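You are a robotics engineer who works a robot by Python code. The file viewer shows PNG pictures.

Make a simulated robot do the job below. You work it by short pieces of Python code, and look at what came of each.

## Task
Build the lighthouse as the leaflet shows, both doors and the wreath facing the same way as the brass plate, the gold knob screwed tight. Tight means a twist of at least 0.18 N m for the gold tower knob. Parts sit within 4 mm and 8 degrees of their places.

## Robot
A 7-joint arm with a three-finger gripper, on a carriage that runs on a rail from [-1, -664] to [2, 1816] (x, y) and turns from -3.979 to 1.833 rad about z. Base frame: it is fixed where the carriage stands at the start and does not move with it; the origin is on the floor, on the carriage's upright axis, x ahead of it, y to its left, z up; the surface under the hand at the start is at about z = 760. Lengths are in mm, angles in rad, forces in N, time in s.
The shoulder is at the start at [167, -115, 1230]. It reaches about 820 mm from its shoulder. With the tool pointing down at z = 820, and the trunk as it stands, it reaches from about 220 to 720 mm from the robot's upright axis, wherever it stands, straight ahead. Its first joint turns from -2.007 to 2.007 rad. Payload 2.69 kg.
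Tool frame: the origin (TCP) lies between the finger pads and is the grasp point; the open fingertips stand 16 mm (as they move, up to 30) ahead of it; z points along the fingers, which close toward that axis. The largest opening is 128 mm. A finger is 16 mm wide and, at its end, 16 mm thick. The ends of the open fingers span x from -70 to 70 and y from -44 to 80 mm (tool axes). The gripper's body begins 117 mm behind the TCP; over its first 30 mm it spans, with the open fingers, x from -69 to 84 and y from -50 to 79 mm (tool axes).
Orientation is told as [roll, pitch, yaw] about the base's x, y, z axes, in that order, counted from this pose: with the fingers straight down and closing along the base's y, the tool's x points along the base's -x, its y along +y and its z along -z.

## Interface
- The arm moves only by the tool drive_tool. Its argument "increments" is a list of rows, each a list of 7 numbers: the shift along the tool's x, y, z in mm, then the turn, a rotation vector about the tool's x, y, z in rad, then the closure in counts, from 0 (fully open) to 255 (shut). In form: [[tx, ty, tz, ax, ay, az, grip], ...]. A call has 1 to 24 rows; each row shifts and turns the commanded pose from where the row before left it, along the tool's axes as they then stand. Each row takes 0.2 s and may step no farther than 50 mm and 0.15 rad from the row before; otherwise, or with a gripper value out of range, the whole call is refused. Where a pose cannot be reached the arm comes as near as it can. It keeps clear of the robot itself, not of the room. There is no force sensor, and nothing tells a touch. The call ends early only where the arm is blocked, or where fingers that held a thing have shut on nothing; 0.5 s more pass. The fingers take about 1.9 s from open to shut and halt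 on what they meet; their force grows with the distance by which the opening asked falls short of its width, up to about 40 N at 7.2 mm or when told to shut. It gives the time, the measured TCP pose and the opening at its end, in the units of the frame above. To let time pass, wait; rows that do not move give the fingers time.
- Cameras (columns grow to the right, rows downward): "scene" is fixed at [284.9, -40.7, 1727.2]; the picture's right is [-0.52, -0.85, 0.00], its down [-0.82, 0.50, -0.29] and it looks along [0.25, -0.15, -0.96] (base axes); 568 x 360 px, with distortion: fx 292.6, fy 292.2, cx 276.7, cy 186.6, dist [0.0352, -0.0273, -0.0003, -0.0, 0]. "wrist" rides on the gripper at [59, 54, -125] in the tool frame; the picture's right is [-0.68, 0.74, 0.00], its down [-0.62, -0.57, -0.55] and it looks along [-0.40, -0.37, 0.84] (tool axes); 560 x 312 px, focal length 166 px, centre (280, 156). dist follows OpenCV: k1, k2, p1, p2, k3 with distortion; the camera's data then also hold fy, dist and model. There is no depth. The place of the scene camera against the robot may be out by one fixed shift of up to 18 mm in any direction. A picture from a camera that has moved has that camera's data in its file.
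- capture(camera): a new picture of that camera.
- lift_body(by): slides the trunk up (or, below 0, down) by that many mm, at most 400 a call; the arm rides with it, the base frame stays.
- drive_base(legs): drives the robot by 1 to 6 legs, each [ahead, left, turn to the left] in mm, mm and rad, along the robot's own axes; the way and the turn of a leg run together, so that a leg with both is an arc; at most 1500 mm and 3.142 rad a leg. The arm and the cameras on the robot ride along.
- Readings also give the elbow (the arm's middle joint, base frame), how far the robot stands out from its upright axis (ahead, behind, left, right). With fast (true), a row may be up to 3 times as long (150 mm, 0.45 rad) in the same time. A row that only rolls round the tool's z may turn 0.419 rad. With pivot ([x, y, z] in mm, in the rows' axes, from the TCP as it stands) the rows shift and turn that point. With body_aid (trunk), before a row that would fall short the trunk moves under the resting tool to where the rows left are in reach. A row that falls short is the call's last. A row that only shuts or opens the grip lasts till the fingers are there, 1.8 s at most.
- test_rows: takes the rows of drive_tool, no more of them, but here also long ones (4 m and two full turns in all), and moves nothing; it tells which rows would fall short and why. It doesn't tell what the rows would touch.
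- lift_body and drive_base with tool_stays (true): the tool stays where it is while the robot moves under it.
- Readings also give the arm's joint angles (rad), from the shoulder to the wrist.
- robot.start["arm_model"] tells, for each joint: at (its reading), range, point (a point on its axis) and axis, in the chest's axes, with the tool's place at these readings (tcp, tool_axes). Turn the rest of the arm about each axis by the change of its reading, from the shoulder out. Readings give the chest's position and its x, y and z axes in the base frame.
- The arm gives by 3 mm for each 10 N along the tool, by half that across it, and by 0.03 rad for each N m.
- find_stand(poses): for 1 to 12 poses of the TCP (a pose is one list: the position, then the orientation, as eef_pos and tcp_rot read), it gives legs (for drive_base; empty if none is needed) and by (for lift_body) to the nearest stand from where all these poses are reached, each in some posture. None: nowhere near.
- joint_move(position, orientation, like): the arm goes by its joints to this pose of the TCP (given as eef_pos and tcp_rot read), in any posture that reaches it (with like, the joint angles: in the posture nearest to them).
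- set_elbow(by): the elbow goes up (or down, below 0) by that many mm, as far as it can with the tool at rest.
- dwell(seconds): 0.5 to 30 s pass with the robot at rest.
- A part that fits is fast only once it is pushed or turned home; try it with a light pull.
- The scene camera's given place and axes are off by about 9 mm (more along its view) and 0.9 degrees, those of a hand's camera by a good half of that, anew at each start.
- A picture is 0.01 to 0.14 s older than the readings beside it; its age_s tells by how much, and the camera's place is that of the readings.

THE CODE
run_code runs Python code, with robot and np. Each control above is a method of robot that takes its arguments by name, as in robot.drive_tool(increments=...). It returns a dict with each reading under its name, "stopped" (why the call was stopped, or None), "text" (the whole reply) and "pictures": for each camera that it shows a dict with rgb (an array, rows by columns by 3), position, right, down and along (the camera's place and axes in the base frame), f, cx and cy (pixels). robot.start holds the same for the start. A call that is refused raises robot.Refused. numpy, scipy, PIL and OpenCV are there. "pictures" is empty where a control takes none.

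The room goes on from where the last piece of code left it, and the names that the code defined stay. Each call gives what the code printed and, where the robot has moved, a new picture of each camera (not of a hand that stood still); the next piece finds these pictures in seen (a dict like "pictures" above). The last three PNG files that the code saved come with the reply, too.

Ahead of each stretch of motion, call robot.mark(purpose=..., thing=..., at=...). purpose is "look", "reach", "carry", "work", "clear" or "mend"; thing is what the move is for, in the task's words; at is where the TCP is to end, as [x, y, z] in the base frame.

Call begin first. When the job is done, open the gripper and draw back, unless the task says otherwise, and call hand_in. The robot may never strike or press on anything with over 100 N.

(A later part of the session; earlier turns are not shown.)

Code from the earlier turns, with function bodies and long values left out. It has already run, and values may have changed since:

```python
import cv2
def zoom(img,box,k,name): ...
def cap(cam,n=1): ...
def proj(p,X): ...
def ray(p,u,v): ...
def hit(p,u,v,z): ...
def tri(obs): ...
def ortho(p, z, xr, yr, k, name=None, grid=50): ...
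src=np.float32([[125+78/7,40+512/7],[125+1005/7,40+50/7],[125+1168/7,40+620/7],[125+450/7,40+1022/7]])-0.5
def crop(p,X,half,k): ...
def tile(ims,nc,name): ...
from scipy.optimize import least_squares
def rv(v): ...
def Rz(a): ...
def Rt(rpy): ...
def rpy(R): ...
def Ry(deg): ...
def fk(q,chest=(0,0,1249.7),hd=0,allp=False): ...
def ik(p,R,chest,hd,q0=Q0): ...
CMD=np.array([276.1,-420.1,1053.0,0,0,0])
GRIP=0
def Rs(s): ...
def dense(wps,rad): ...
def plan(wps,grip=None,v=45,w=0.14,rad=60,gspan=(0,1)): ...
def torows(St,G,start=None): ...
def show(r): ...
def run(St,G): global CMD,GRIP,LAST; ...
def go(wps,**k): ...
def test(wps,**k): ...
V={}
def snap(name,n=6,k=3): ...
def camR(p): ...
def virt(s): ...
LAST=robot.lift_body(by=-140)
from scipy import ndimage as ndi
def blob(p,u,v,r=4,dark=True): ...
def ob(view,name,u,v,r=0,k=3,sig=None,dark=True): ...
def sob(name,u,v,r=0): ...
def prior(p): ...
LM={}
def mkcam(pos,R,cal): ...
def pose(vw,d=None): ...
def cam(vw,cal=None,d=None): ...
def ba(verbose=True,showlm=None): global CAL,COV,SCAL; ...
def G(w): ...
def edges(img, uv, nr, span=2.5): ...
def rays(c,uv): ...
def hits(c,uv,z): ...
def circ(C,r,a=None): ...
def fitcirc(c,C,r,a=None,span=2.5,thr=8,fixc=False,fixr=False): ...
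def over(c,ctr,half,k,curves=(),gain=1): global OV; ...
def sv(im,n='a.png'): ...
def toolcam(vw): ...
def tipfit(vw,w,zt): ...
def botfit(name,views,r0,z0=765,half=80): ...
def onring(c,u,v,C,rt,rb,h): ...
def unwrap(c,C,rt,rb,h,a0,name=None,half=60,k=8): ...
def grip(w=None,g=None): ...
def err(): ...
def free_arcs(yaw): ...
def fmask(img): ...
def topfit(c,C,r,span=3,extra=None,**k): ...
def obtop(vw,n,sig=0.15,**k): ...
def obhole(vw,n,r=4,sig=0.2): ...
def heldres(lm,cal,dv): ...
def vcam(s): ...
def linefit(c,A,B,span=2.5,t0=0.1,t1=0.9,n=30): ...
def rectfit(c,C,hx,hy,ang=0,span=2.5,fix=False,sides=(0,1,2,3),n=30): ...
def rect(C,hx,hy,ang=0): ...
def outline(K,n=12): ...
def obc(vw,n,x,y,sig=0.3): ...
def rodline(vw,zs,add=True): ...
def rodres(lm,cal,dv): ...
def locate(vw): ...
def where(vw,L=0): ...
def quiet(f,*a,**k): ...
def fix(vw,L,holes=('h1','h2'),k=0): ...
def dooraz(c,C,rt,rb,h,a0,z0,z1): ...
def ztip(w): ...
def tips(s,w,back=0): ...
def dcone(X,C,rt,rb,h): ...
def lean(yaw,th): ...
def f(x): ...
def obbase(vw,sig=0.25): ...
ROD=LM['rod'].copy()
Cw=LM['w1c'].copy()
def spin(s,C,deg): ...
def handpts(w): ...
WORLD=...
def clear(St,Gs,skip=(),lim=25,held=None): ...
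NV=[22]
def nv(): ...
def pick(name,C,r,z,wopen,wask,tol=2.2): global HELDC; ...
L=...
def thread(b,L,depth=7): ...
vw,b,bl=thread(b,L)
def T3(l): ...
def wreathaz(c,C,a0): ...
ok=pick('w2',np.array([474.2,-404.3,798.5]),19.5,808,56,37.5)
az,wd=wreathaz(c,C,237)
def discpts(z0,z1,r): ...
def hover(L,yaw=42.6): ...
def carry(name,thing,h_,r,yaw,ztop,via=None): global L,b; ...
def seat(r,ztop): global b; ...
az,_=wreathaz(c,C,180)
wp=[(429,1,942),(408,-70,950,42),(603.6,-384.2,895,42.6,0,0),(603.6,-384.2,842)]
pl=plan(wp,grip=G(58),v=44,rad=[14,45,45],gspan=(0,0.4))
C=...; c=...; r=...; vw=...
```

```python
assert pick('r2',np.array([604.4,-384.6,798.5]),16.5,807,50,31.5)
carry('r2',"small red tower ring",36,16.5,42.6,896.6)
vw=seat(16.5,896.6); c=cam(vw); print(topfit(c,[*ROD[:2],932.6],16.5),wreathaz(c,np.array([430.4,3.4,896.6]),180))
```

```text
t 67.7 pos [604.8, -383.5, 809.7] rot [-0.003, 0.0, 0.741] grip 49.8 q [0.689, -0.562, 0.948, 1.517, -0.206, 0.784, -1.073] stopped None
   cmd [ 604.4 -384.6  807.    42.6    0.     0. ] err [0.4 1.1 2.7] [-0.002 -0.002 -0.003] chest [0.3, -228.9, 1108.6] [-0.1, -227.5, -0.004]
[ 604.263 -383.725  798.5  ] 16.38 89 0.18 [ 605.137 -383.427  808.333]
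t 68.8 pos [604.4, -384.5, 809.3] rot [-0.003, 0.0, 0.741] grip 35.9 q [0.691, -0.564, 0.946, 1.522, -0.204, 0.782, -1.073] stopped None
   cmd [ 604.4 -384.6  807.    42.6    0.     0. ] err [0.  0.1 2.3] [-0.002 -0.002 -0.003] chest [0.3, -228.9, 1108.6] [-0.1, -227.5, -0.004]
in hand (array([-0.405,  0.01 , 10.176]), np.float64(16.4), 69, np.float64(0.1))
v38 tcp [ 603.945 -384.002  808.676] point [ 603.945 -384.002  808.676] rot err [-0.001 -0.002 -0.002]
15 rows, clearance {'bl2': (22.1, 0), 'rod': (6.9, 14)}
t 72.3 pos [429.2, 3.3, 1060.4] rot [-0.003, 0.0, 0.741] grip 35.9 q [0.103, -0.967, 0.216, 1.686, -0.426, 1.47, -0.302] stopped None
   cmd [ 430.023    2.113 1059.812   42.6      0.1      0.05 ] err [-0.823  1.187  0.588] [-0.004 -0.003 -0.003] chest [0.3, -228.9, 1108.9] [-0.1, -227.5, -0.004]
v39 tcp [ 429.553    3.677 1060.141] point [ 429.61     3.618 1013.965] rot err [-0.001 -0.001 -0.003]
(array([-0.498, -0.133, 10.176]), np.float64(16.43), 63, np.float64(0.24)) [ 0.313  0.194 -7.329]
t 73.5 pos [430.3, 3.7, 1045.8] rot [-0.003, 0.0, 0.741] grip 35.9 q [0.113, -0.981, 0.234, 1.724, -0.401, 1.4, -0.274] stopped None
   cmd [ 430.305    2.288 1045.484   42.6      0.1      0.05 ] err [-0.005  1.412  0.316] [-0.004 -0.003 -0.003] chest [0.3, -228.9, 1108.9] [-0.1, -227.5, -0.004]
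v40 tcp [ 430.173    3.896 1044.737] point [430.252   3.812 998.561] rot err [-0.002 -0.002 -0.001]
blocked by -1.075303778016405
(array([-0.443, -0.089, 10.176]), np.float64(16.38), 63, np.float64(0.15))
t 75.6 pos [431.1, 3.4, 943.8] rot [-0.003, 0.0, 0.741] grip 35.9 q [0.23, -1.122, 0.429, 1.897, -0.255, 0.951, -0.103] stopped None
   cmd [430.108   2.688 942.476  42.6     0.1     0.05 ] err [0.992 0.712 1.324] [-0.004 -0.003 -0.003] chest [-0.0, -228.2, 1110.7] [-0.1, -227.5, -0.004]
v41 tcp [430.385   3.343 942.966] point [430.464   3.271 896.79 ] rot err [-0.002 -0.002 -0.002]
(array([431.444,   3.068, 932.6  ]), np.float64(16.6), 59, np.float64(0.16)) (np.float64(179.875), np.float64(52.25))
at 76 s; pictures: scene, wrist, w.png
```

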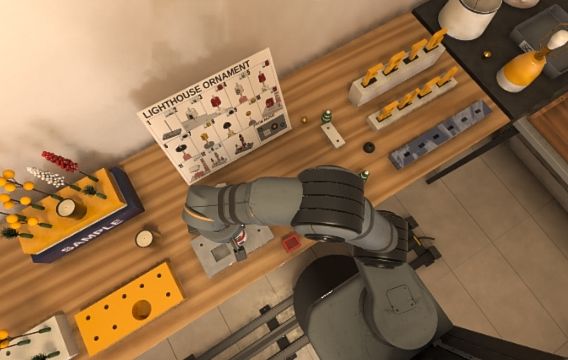

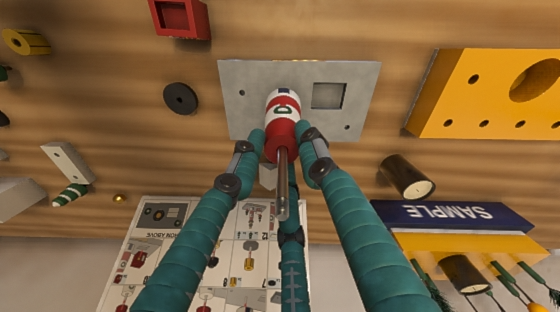

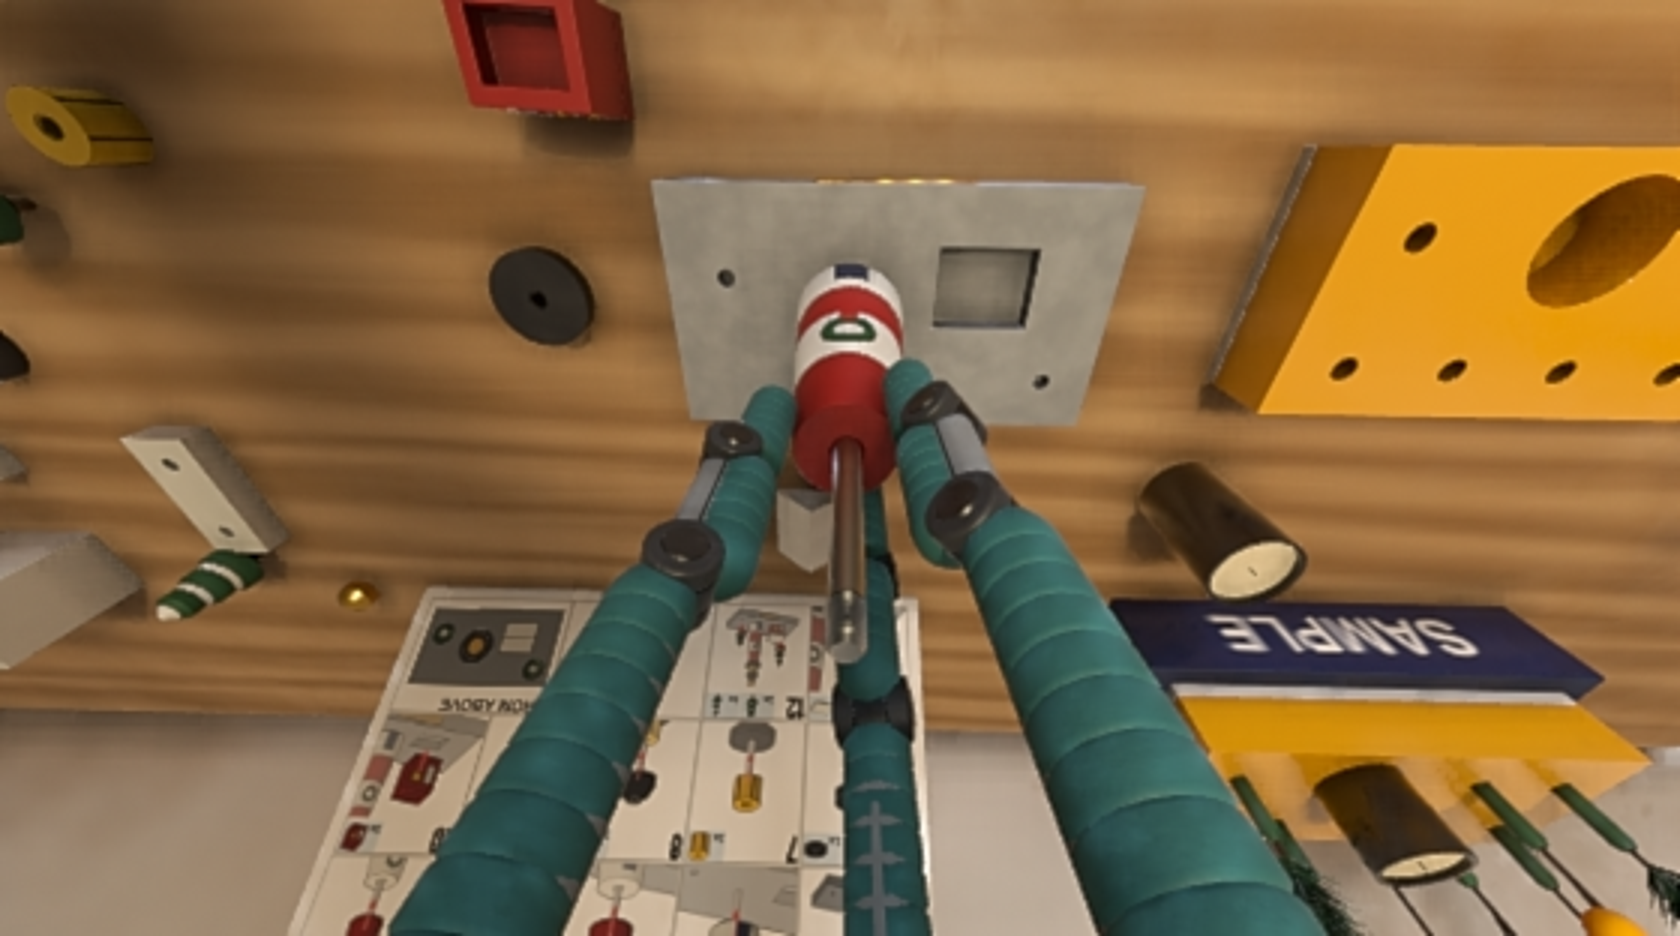

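```python
tile([over(cam(v),LM['disc']-[0,0,5],32,8,gain=2.0) for v in('v9','v19','v23')]+[over(cam('v3'),(535,225),32,8,gain=1.5)[::-1,::-1],over(cam('v21'),(462.6,-550,776),32,8,gain=1.8),over(cam('v30'),(677.5,-413,772),16,16,gain=1.4)],3,'a.png')
zoom(V['v38']['rgb'][::-1,::-1],(0,0,330,160),5,'b.png')
```

```text
at 76 s; pictures: a.png, b.png
```

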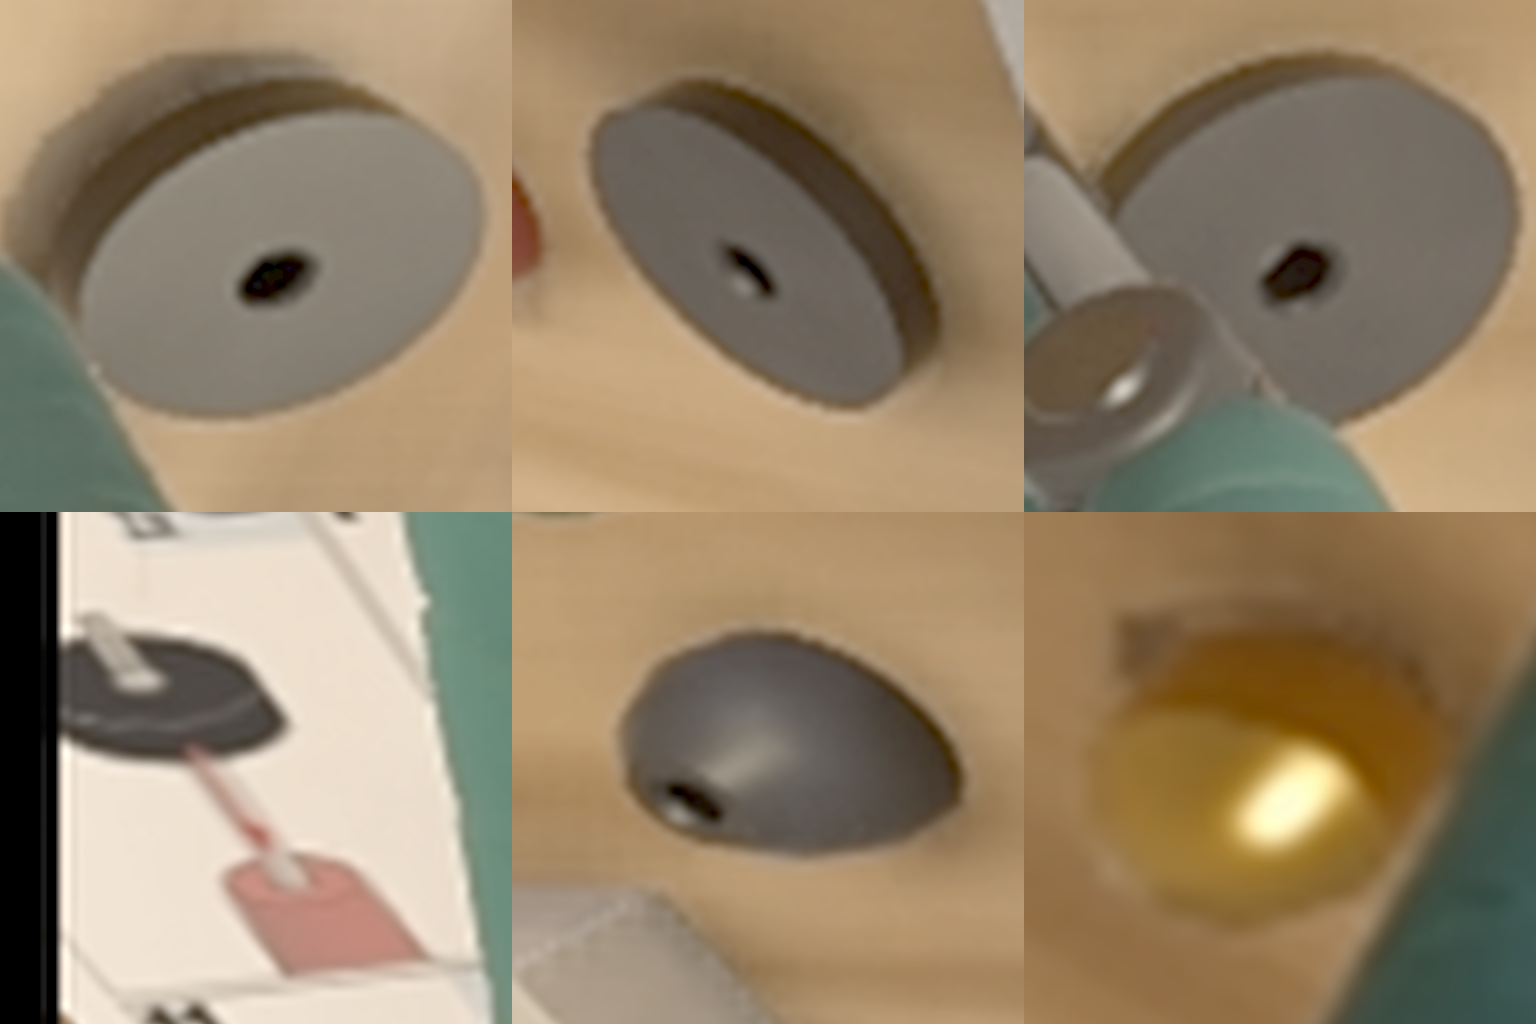

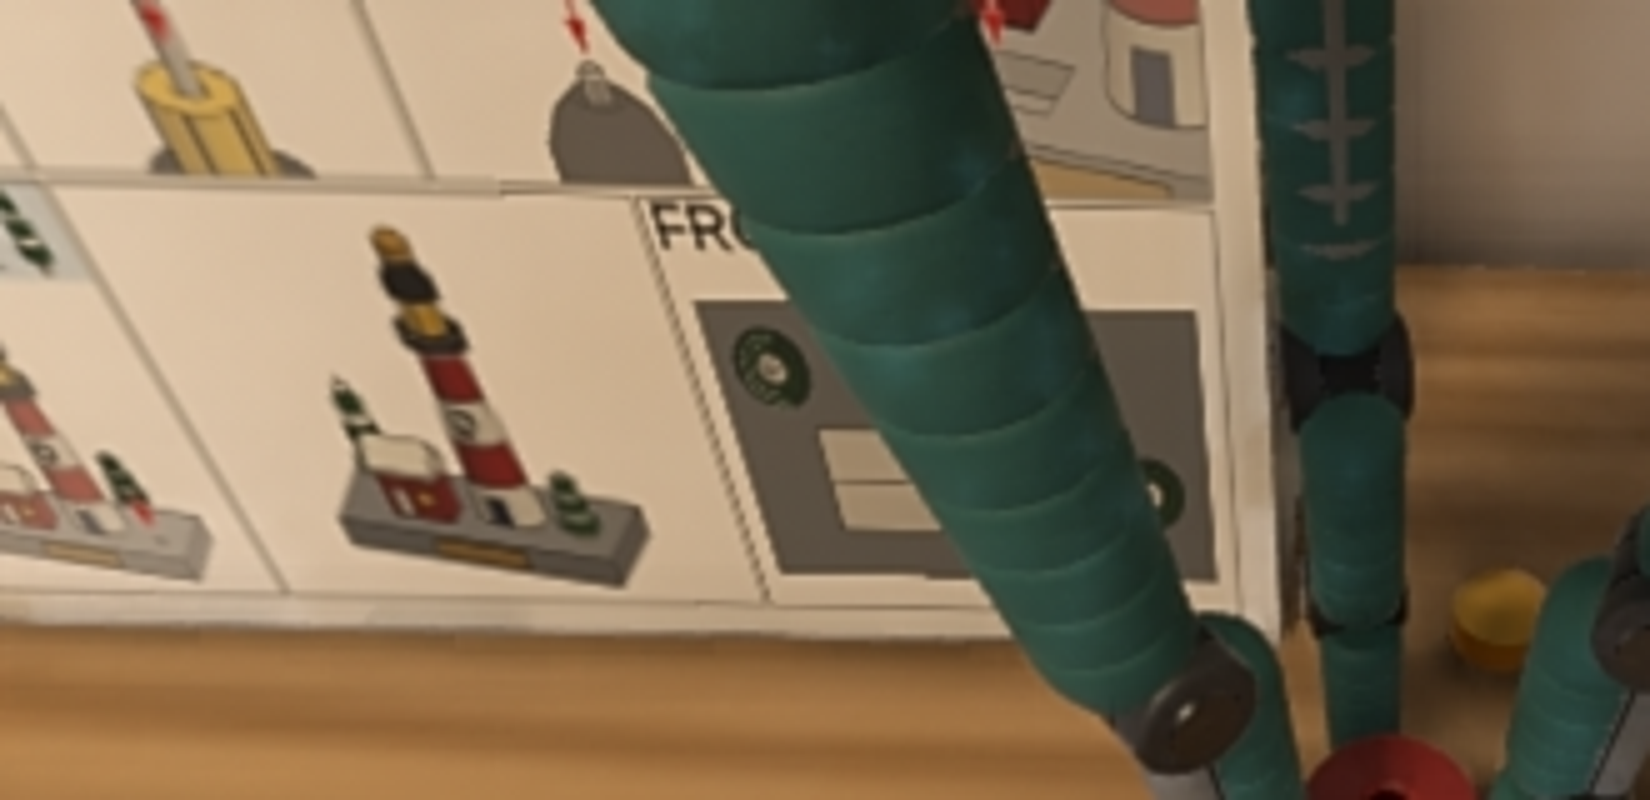

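```python
def cylfit(views,C,r,zb,span=2.5):
    x=np.array([*C,r,zb],float)
    for it in range(3):
        E=[]
        for vw in views:
            c=cam(vw); az=np.degrees(np.arctan2(*(c['position']-x[:3])[1::-1])); m=fmask(c['rgb'])
            for j,a in((2,az+180+np.arange(-80,81,5.)),(4,az+np.arange(-70,71,5.))):
                uv=proj(c,circ([x[0],x[1],x[j]],x[3],a)); tg=proj(c,circ([x[0],x[1],x[j]],x[3],a+1))-uv; nr=np.stack([tg[:,1],-tg[:,0]],1); nr/=np.linalg.norm(nr,axis=1)[:,None]
                e,g=edges(c['rgb'],uv,nr,span if it==0 else 1.6); ij=np.clip(uv.round().astype(int),0,[559,311]); E.append((c,j,e[(g>6)&~m[ij[:,1],ij[:,0]]]))
        s=least_squares(lambda y:np.concatenate([np.hypot(*(hits(c,e,y[j])-y[:3])[:,:2].T)-y[3] for c,j,e in E]),x,loss='cauchy',f_scale=0.4); x=s.x
    return x,np.median(np.abs(s.fun))
print(cylfit(['v9','v19','v17','v16','v28','v34','v41','v39','v0'],LM['disc'],26.7,769))
print(cylfit(['v21','v29','v30','v23','v41','v39','v0'],LM['lant'],16,762.5))
for vw in('v21','v29','v30','v23'): print(topfit(cam(vw),LM['lant'],16))
for z in range(756,774,2):
    A=[ortho(cam(v),z,(350,390),(-260,-190),1,grid=0).astype(float).sum(2) for v in('v34','v39','v21','v17')]
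    A=[ndi.gaussian_filter(np.log(a),2)-ndi.gaussian_filter(np.log(a),8) for a in A]
    print(z,np.corrcoef([a.ravel() for a in A])[3,:3])
```

```text
(array([ 425.209, -173.399,  778.402,   26.739,  767.614]), np.float64(0.17988116146359445))
(array([ 345.863, -375.069,  788.795,   15.52 ,  762.619]), np.float64(0.32841254764984473))
(array([ 345.505, -375.663,  788.172]), np.float64(15.69), 90, np.float64(0.09))
(array([ 345.735, -374.825,  788.172]), np.float64(15.7), 90, np.float64(0.09))
(array([ 346.528, -374.842,  788.172]), np.float64(15.68), 90, np.float64(0.09))
(array([ 345.928, -375.098,  788.172]), np.float64(15.66), 90, np.float64(0.06))
756 [0.912 0.889 0.885]
758 [0.909 0.892 0.886]
760 [0.899 0.887 0.885]
762 [0.892 0.883 0.881]
764 [0.877 0.87  0.864]
766 [0.858 0.853 0.841]
768 [0.832 0.828 0.812]
770 [0.794 0.792 0.768]
772 [0.755 0.753 0.719]
at 76 s; pictures: none, as the robot has not moved
```

```python
WORLD['s4']=(430,3.8,19.5,896,932.6)
def leave(thing,w0,wp,w1,nxt,at,rad,skip=(),v=42,gspan=(0,0.4),lim=3):
    global GRIP
    g0=GRIP; GRIP=G(w0); pl=plan(wp,grip=G(w1),v=v,rad=rad,gspan=gspan); cl=clear(*pl,skip=skip); GRIP=g0
    assert cl>lim
    robot.mark(purpose="clear",thing=thing,at=[float(a) for a in wp[0][:3]]); grip(w0)
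    vw=nv(); snap(vw,k=0); zoom(V[vw]['rgb'],(190,40,390,240),4,'a.png')
    robot.mark(purpose="reach",thing=nxt,at=at); run(*pl); vw=nv(); fix(vw,0,(),k=3); return vw
vw=leave("small red tower ring",50,[(429,1,978),(410,-62,982),(425.2,-173.5,905,42.6,0,0),(425.2,-173.5,822)],72,"black gallery disc",[425.2,-173.5,795],[14,35,45])
C,r,n,e=topfit(cam(vw),[425.2,-173.5,778.4],26.7); print(C,r,n,e)
```

```text
10 rows, clearance {'rod': (19.7, 0), 's3': (21.6, 0), 's4': (5.4, 0), 'disc': (20.7, 9)}
t 76.3 pos [431.0, 3.2, 943.8] rot [-0.003, 0.0, 0.741] grip 50.0 q [0.23, -1.122, 0.429, 1.897, -0.255, 0.953, -0.103] stopped None
   cmd [430.108   2.688 942.476  42.6     0.1     0.05 ] err [0.892 0.512 1.324] [-0.004 -0.003 -0.003] chest [-0.0, -228.3, 1110.6] [-0.1, -227.5, -0.004]
t 78.7 pos [425.0, -173.0, 823.5] rot [-0.003, 0.0, 0.741] grip 71.5 q [0.613, -1.168, 0.62, 2.313, -0.072, 0.243, -0.241] stopped None
   cmd [ 425.2 -173.5  822.    42.6    0.     0. ] err [-0.2  0.5  1.5] [-0.002 -0.002 -0.003] chest [-0.0, -228.2, 1110.7] [-0.1, -227.5, -0.004]
v43 tcp [ 425.048 -172.741  823.254] point [ 425.048 -172.741  823.254] rot err [-0.003 -0.001 -0.001]
[ 425.13  -172.577  778.4  ] 27.02 84 0.12
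at 79 s; pictures: scene, wrist, a.png, w.png
```

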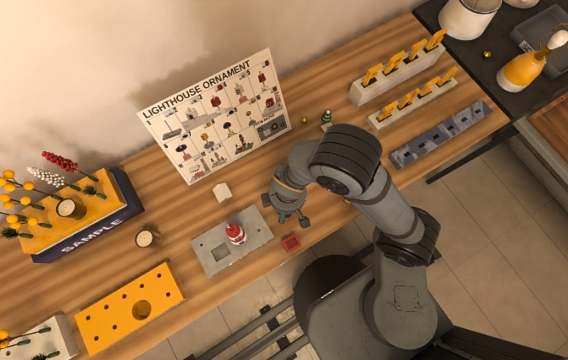

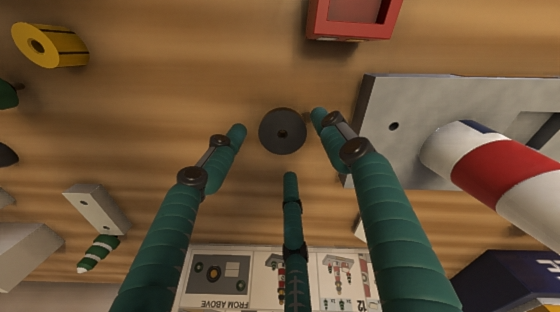

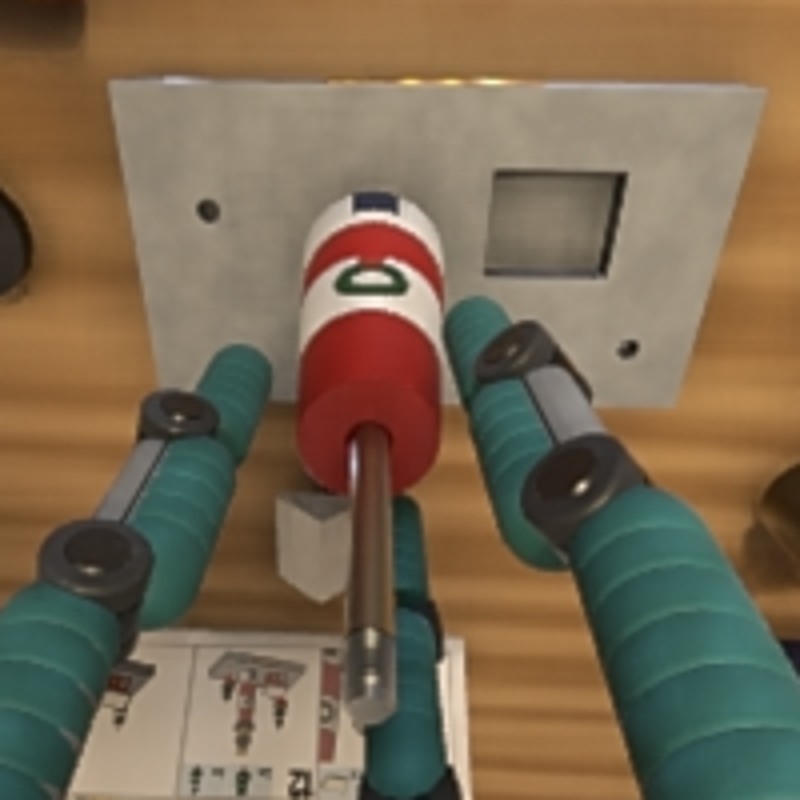

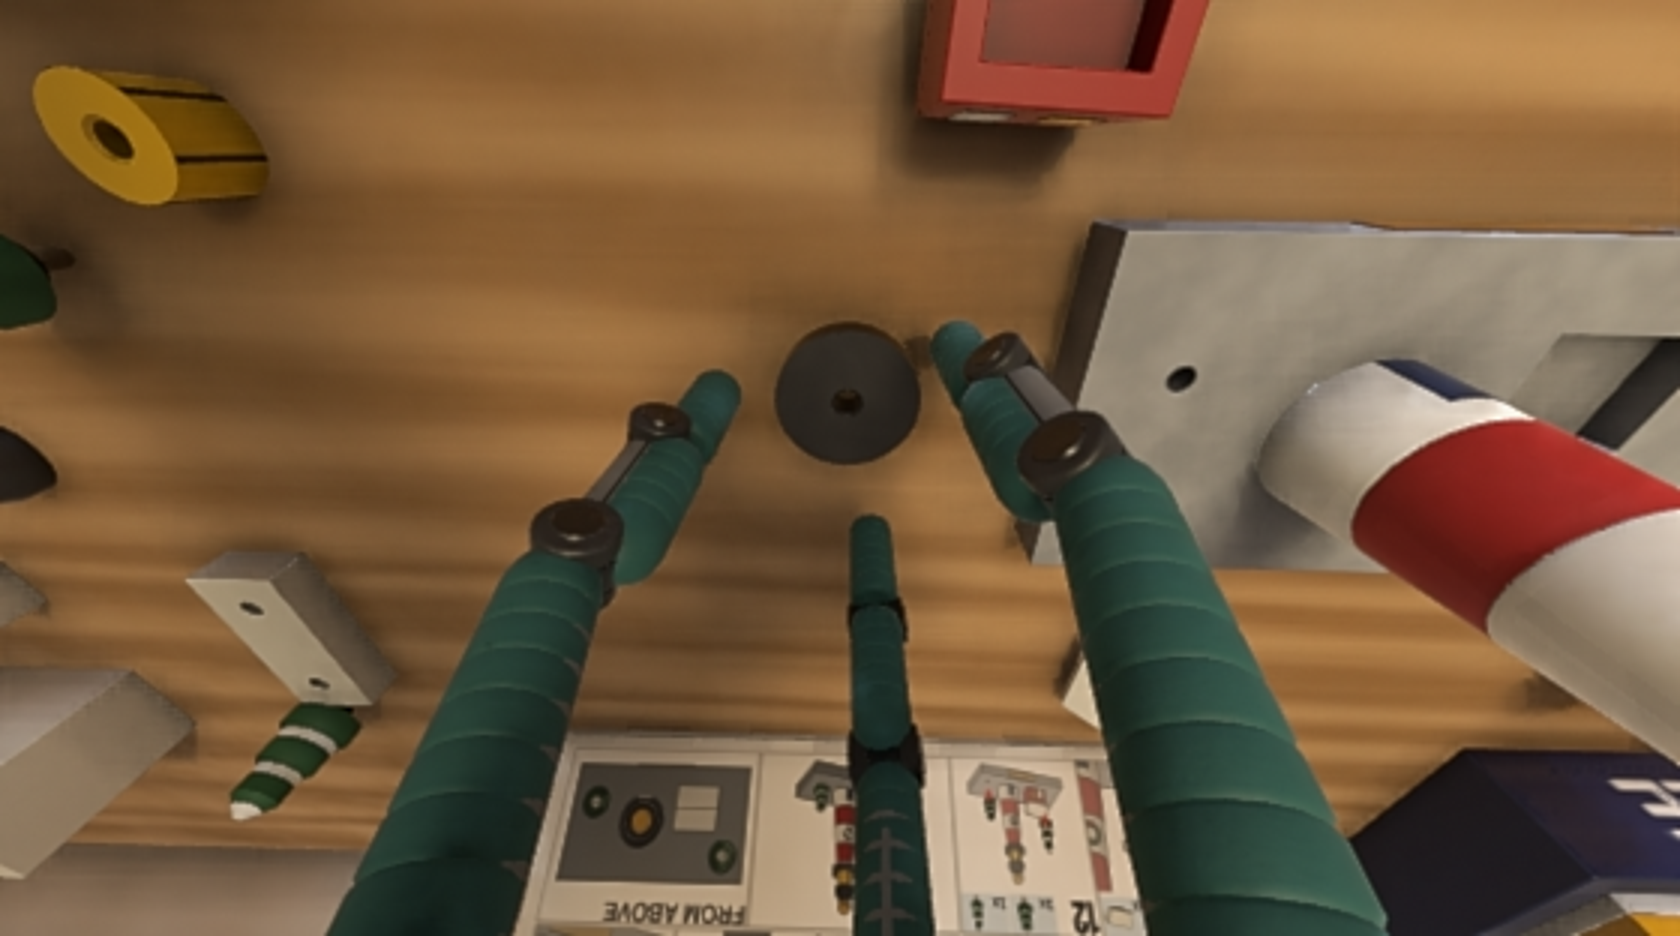

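```python
_topfit=topfit; FAR=True
def topfit(c,C,r,span=3,extra=None,**k):
    if FAR and extra is None:
        az=np.degrees(np.arctan2(*(c['position']-np.array(C,float))[1::-1])); extra=az+180+np.arange(-100,101,3.)
    return _topfit(c,C,r,span,extra,**k)
print(topfit(cam(vw),[425.2,-173.5,778.4],26.7))
assert pick('disc',np.array([425.2,-173.5,778.4]),26.8,794.6,68,50)
carry('disc',"black gallery disc",16,26.8,42.6,932.6,via=[(425.2,-171,900),(428,-75,1068)])
vw=seat(26.8,932.6); c=cam(vw); print(topfit(c,[*ROD[:2],948.6],26.8))
```

```text
(array([ 425.144, -172.569,  778.4  ]), np.float64(27.0), 67, np.float64(0.11))
t 80.0 pos [424.2, -173.8, 796.2] rot [-0.003, 0.0, 0.741] grip 68.1 q [0.621, -1.178, 0.724, 2.297, -0.052, 0.14, -0.204] stopped None
   cmd [ 425.2 -173.5  794.6   42.6    0.     0. ] err [-1.  -0.3  1.6] [-0.002 -0.002 -0.003] chest [-0.0, -228.3, 1110.7] [-0.1, -227.5, -0.004]
[ 425.672 -173.207  778.4  ] 27.05 64 0.1 [ 425.038 -173.039  795.317]
t 81.1 pos [424.2, -173.7, 796.3] rot [-0.003, 0.0, 0.741] grip 53.4 q [0.621, -1.178, 0.724, 2.297, -0.051, 0.138, -0.204] stopped None
   cmd [ 425.2 -173.5  794.6   42.6    0.     0. ] err [-1.  -0.2  1.7] [-0.002 -0.002 -0.003] chest [-0.0, -228.2, 1110.6] [-0.1, -227.5, -0.004]
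in hand (array([-0.637, -0.323, 16.957]), np.float64(26.98), 55, np.float64(0.1))
v45 tcp [ 425.18  -172.84   795.357] point [ 425.18  -172.84   795.357] rot err [-0.001 -0.002 -0.002]
11 rows, clearance {'rod': (6.9, 10)}
t 83.8 pos [429.6, 2.5, 1046.1] rot [-0.003, -0.002, 0.741] grip 53.4 q [0.164, -1.04, 0.253, 1.693, -0.407, 1.415, -0.271] stopped None
   cmd [ 430.023    2.113 1046.593   42.6      0.1      0.05 ] err [-0.423  0.387 -0.493] [-0.003 -0.004 -0.003] chest [0.6, -229.0, 1110.8] [-0.1, -227.5, -0.004]
v46 tcp [ 430.534    2.129 1046.325] point [ 430.628    2.083 1013.368] rot err [-0.001 -0.003 -0.002]
(array([-0.629, -0.383, 16.957]), np.float64(26.9), 53, np.float64(0.09)) [-0.704  1.729 -6.732]
t 84.9 pos [430.5, 4.9, 1033.0] rot [-0.005, 0.0, 0.741] grip 53.4 q [0.169, -1.052, 0.271, 1.724, -0.386, 1.354, -0.243] stopped None
   cmd [ 429.389    3.669 1032.861   42.6      0.1      0.05 ] err [1.111 1.231 0.139] [-0.005 -0.004 -0.003] chest [-0.5, -229.0, 1110.4] [-0.1, -227.5, -0.004]
v47 tcp [ 429.604    4.621 1032.525] point [429.652   4.52  999.568] rot err [-0.003 -0.001 -0.001]
blocked by -0.068045655777496
(array([-0.568, -0.31 , 16.957]), np.float64(26.94), 53, np.float64(0.05))
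t 86.8 pos [431.0, 4.9, 964.0] rot [-0.003, 0.0, 0.741] grip 53.4 q [0.216, -1.108, 0.382, 1.861, -0.284, 1.051, -0.133] stopped None
   cmd [429.552   3.644 965.257  42.6     0.1     0.05 ] err [ 1.448  1.256 -1.257] [-0.004 -0.003 -0.003] chest [-0.6, -229.1, 1110.4] [-0.1, -227.5, -0.004]
v48 tcp [429.96    4.323 965.065] point [430.014   4.262 932.108] rot err [-0.002 -0.002 -0.002]
(array([430.261,   4.43 , 948.6  ]), np.float64(26.86), 50, np.float64(0.08))
at 87 s; pictures: scene, wrist, w.png
```

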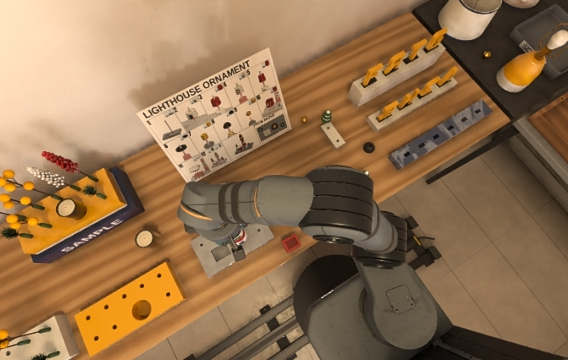

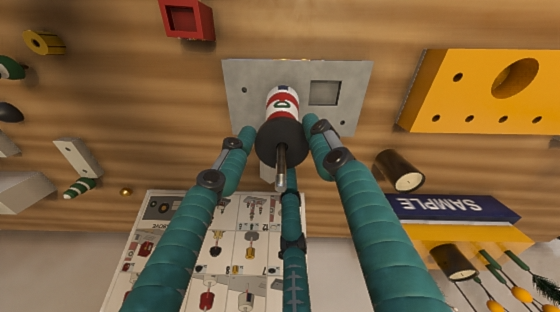

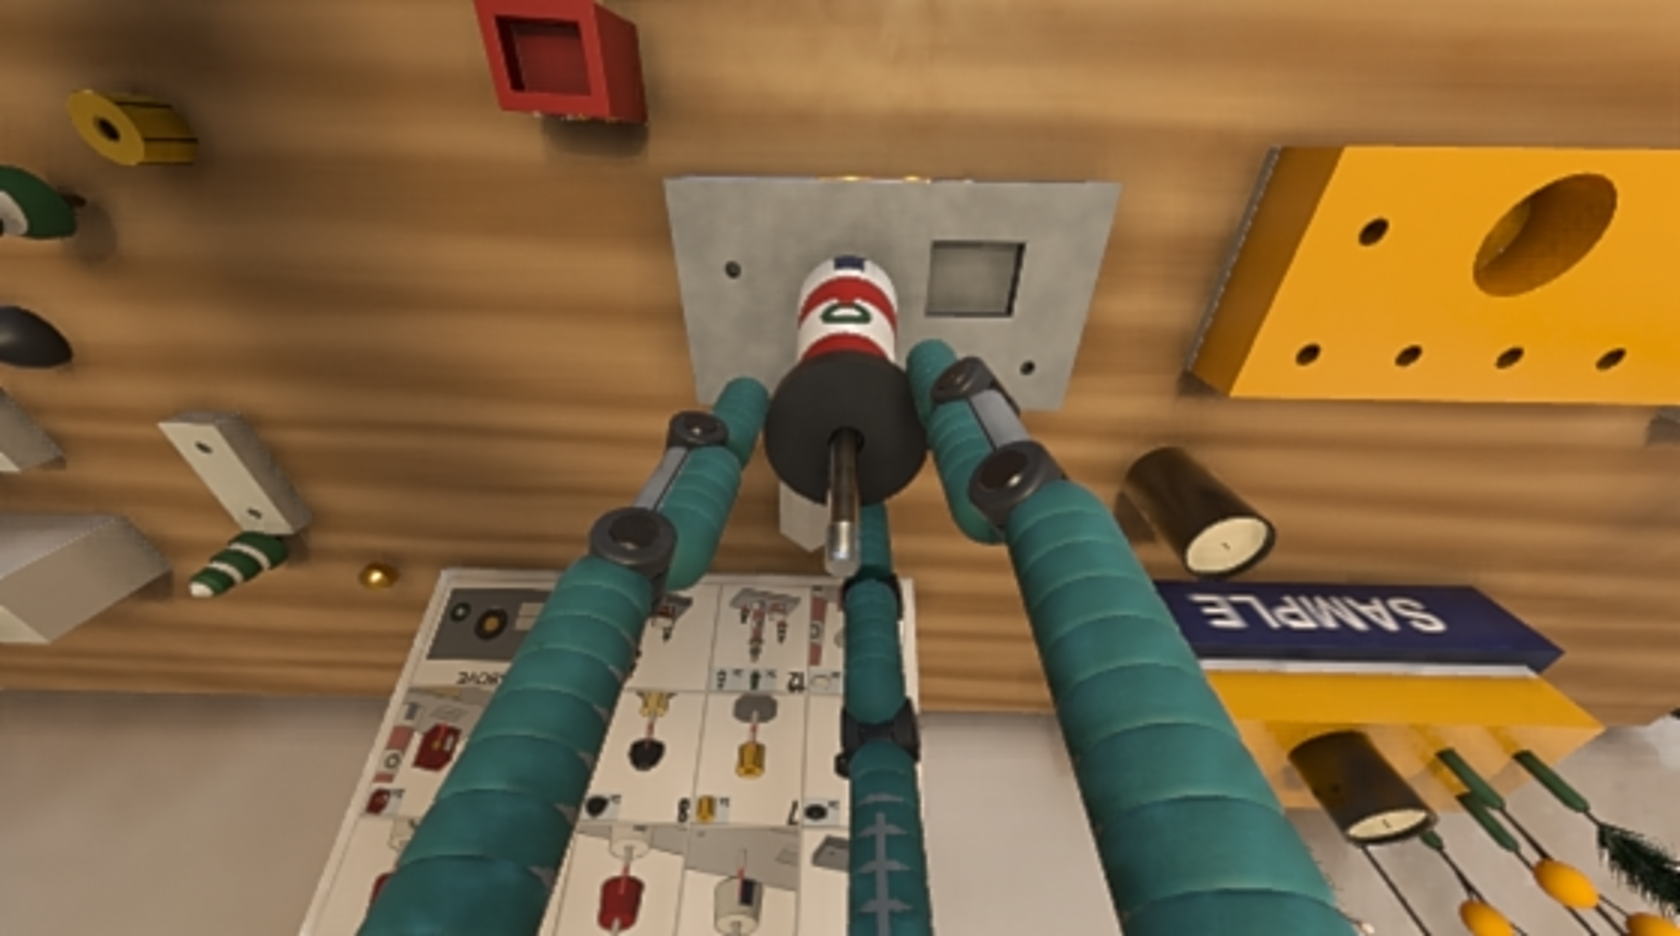

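```python
A=T3([('v36',905,503),('v4',560,18),('v21',714,710),('v43',568,732),('v29',620,621)])
B=T3([('v4',692,719),('v21',1332,725),('v17',972,633),('v3',1536,428),('v34',960,626)])
D=T3([('v10',395,822),('v11',380,858),('v13',362,888)]+[('S',(src[1][0]+.5)*3,(src[1][1]+.5)*3)])
ex=(A-B)/np.linalg.norm(A-B); ey=(D-A); ey-=ex*(ey@ex); print(np.linalg.norm(ey)); ey/=np.linalg.norm(ey)
def leaf(vw,x0,x1,y0,y1,k):
    c=cam(vw); X=B+np.arange(x0,x1,1/k)[None,:,None]*ex+np.arange(y1,y0,-1/k)[:,None,None]*ey; uv=proj(c,X).astype(np.float32)
    im=cv2.remap(c['rgb'],uv[...,0],uv[...,1],cv2.INTER_CUBIC).astype(float); return np.clip(im*235/np.percentile(im,90),0,255).astype(np.uint8)
tile([leaf(v,80,260,5,180,4) for v in('v38','v7','v34','v16')],2,'a.png')
tile([unwrap(cam(v),np.array([345.8,-375.1,788.3]),15.7,15.7,26,a0,half=80,k=4) for v,a0 in(('v43',90),('v23',90),('v30',-38))],3,'b.png')
WORLD['s5']=(430,3.8,27,932,948.6)
wp=[(429,1,995),(410,-62,998),(345.8,-372,915,35,0,0),(345.8,-375.1,832)]
test(wp,rad=[14,35,45])
```

```text
[ 673.9 -355.4  765.5] [array([-0.4, -0. ]), array([-0.7,  0.1]), array([0.4, 0.4]), array([-0.5,  0.1]), array([ 0.8, -0.7])]
[671.6  65.2 767.6] [array([-0.1, -1.3]), array([ 0.1, -0. ]), array([-0.1,  1.3]), array([ 1.1, -0.9]), array([ 0.1, -0.1])]
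[ 822.5 -354.5 1027.4] [array([-0., -0.]), array([0.1, 0.1]), array([0.4, 0.1]), array([0.4, 0.1])]
301.1347155578014
13 rows: every row is in reach
at 87 s; pictures: scene, wrist, a.png, b.png
```

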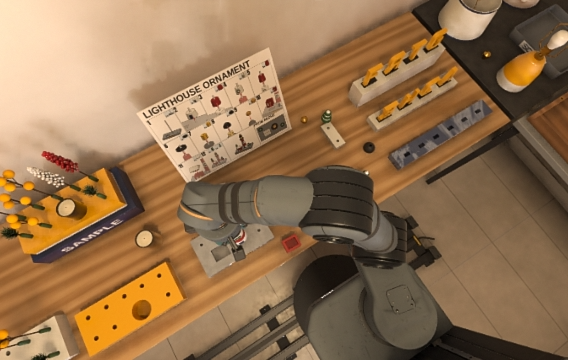

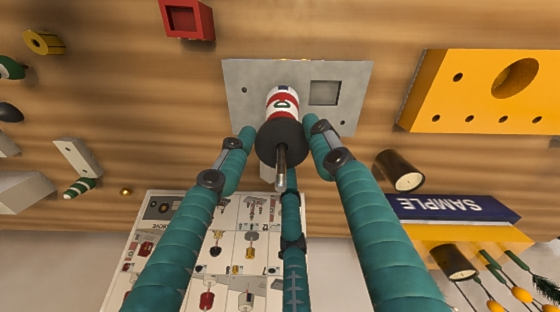

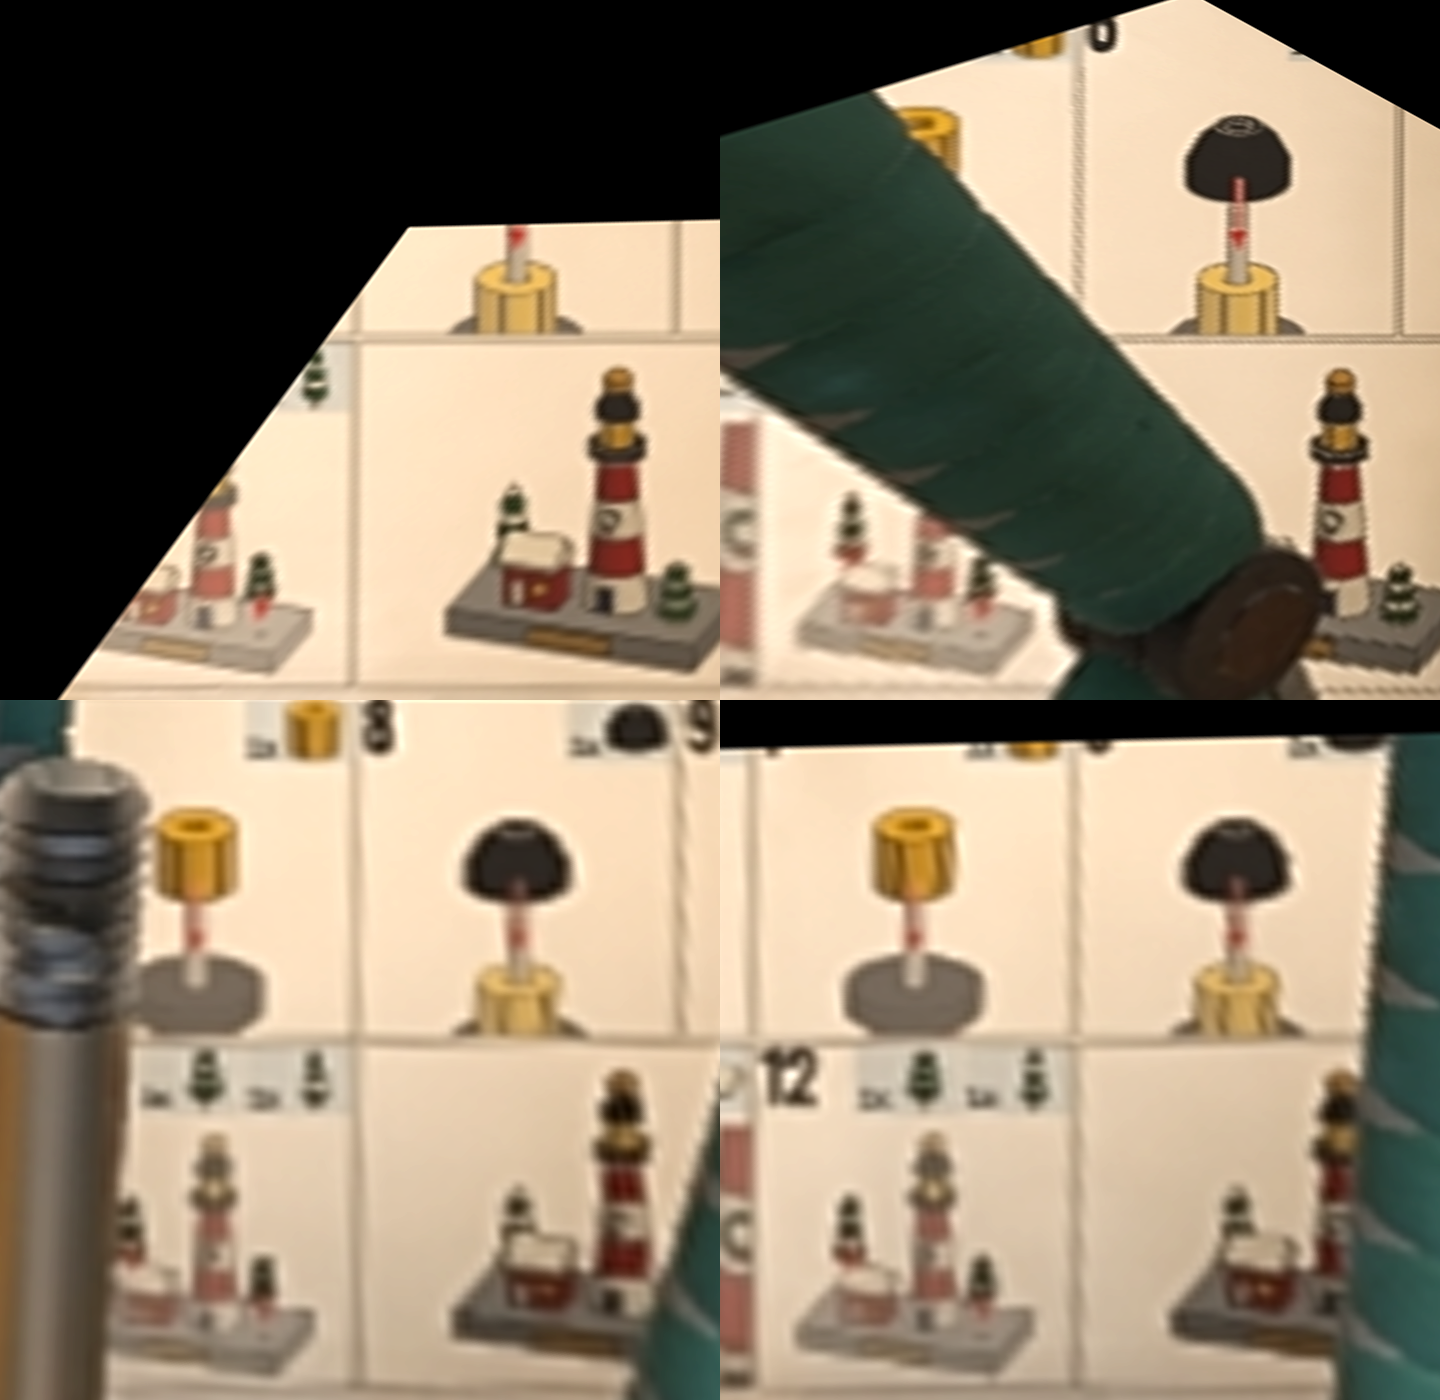

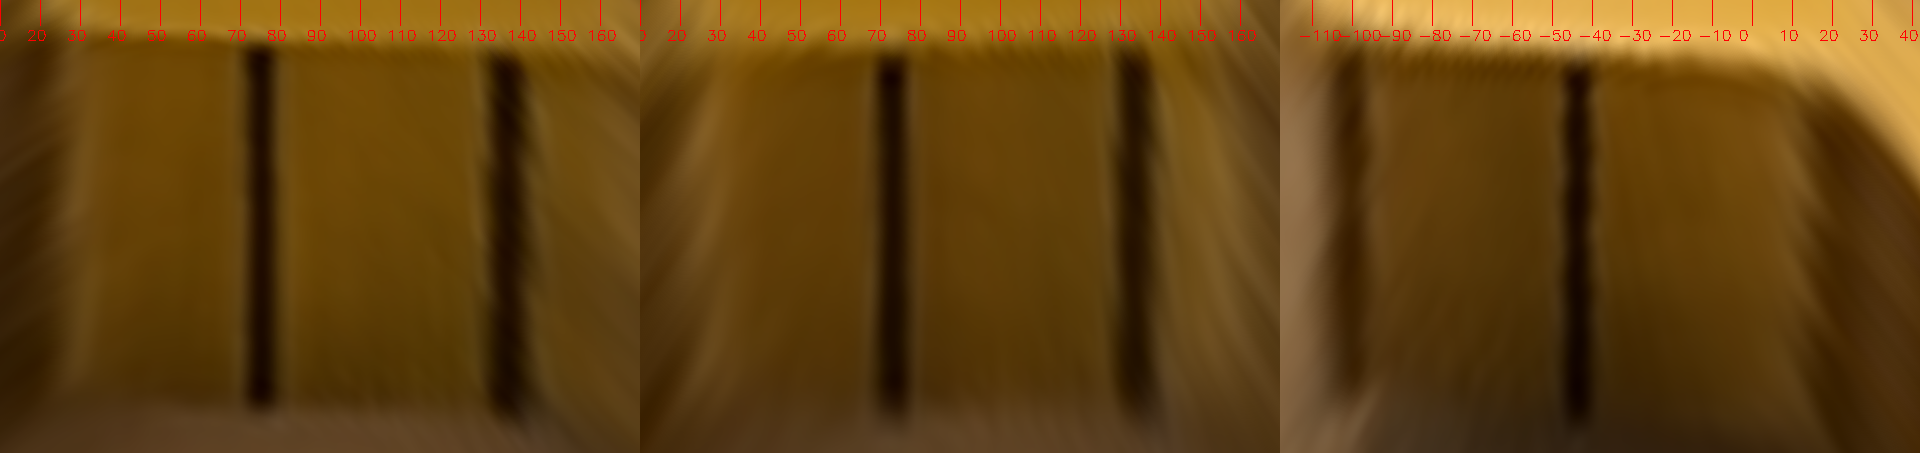

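```python
FAR=False
vw=leave("black gallery disc",66,[(429,1,995),(410,-62,998),(345.8,-372,915,45,0,0),(345.8,-375.1,832)],52,"yellow lantern",[345.8,-375.1,798],[14,35,45],gspan=(0.4,0.9))
C,r,n,e=topfit(cam(vw),[345.8,-375.1,788.4],15.7); print(C,r,n,e)
```

```text
14 rows, clearance {'s4': (17.9, 0), 's5': (5.2, 0), 'rod': (22.6, 1), 'lant': (12.7, 13)}
t 87.3 pos [431.0, 4.9, 963.9] rot [-0.003, 0.0, 0.741] grip 66.0 q [0.216, -1.108, 0.382, 1.861, -0.284, 1.051, -0.133] stopped None
   cmd [429.552   3.644 965.257  42.6     0.1     0.05 ] err [ 1.448  1.256 -1.357] [-0.004 -0.003 -0.003] chest [-0.6, -229.1, 1110.4] [-0.1, -227.5, -0.004]
t 90.6 pos [344.7, -374.1, 831.5] rot [-0.001, 0.0, 0.785] grip 52.9 q [1.438, -1.477, 0.562, 2.374, -0.058, 0.236, -0.806] stopped None
   cmd [ 345.8 -375.1  832.    45.     0.     0. ] err [-1.1  1.  -0.5] [-0.001 -0.001 -0.   ] chest [-0.0, -228.1, 1109.2] [-0.1, -227.5, -0.004]
v50 tcp [ 345.262 -374.097  831.799] point [ 345.262 -374.097  831.799] rot err [-0.    -0.001 -0.002]
[ 345.999 -374.513  788.4  ] 15.66 89 0.11
at 91 s; pictures: scene, wrist, a.png, w.png
```

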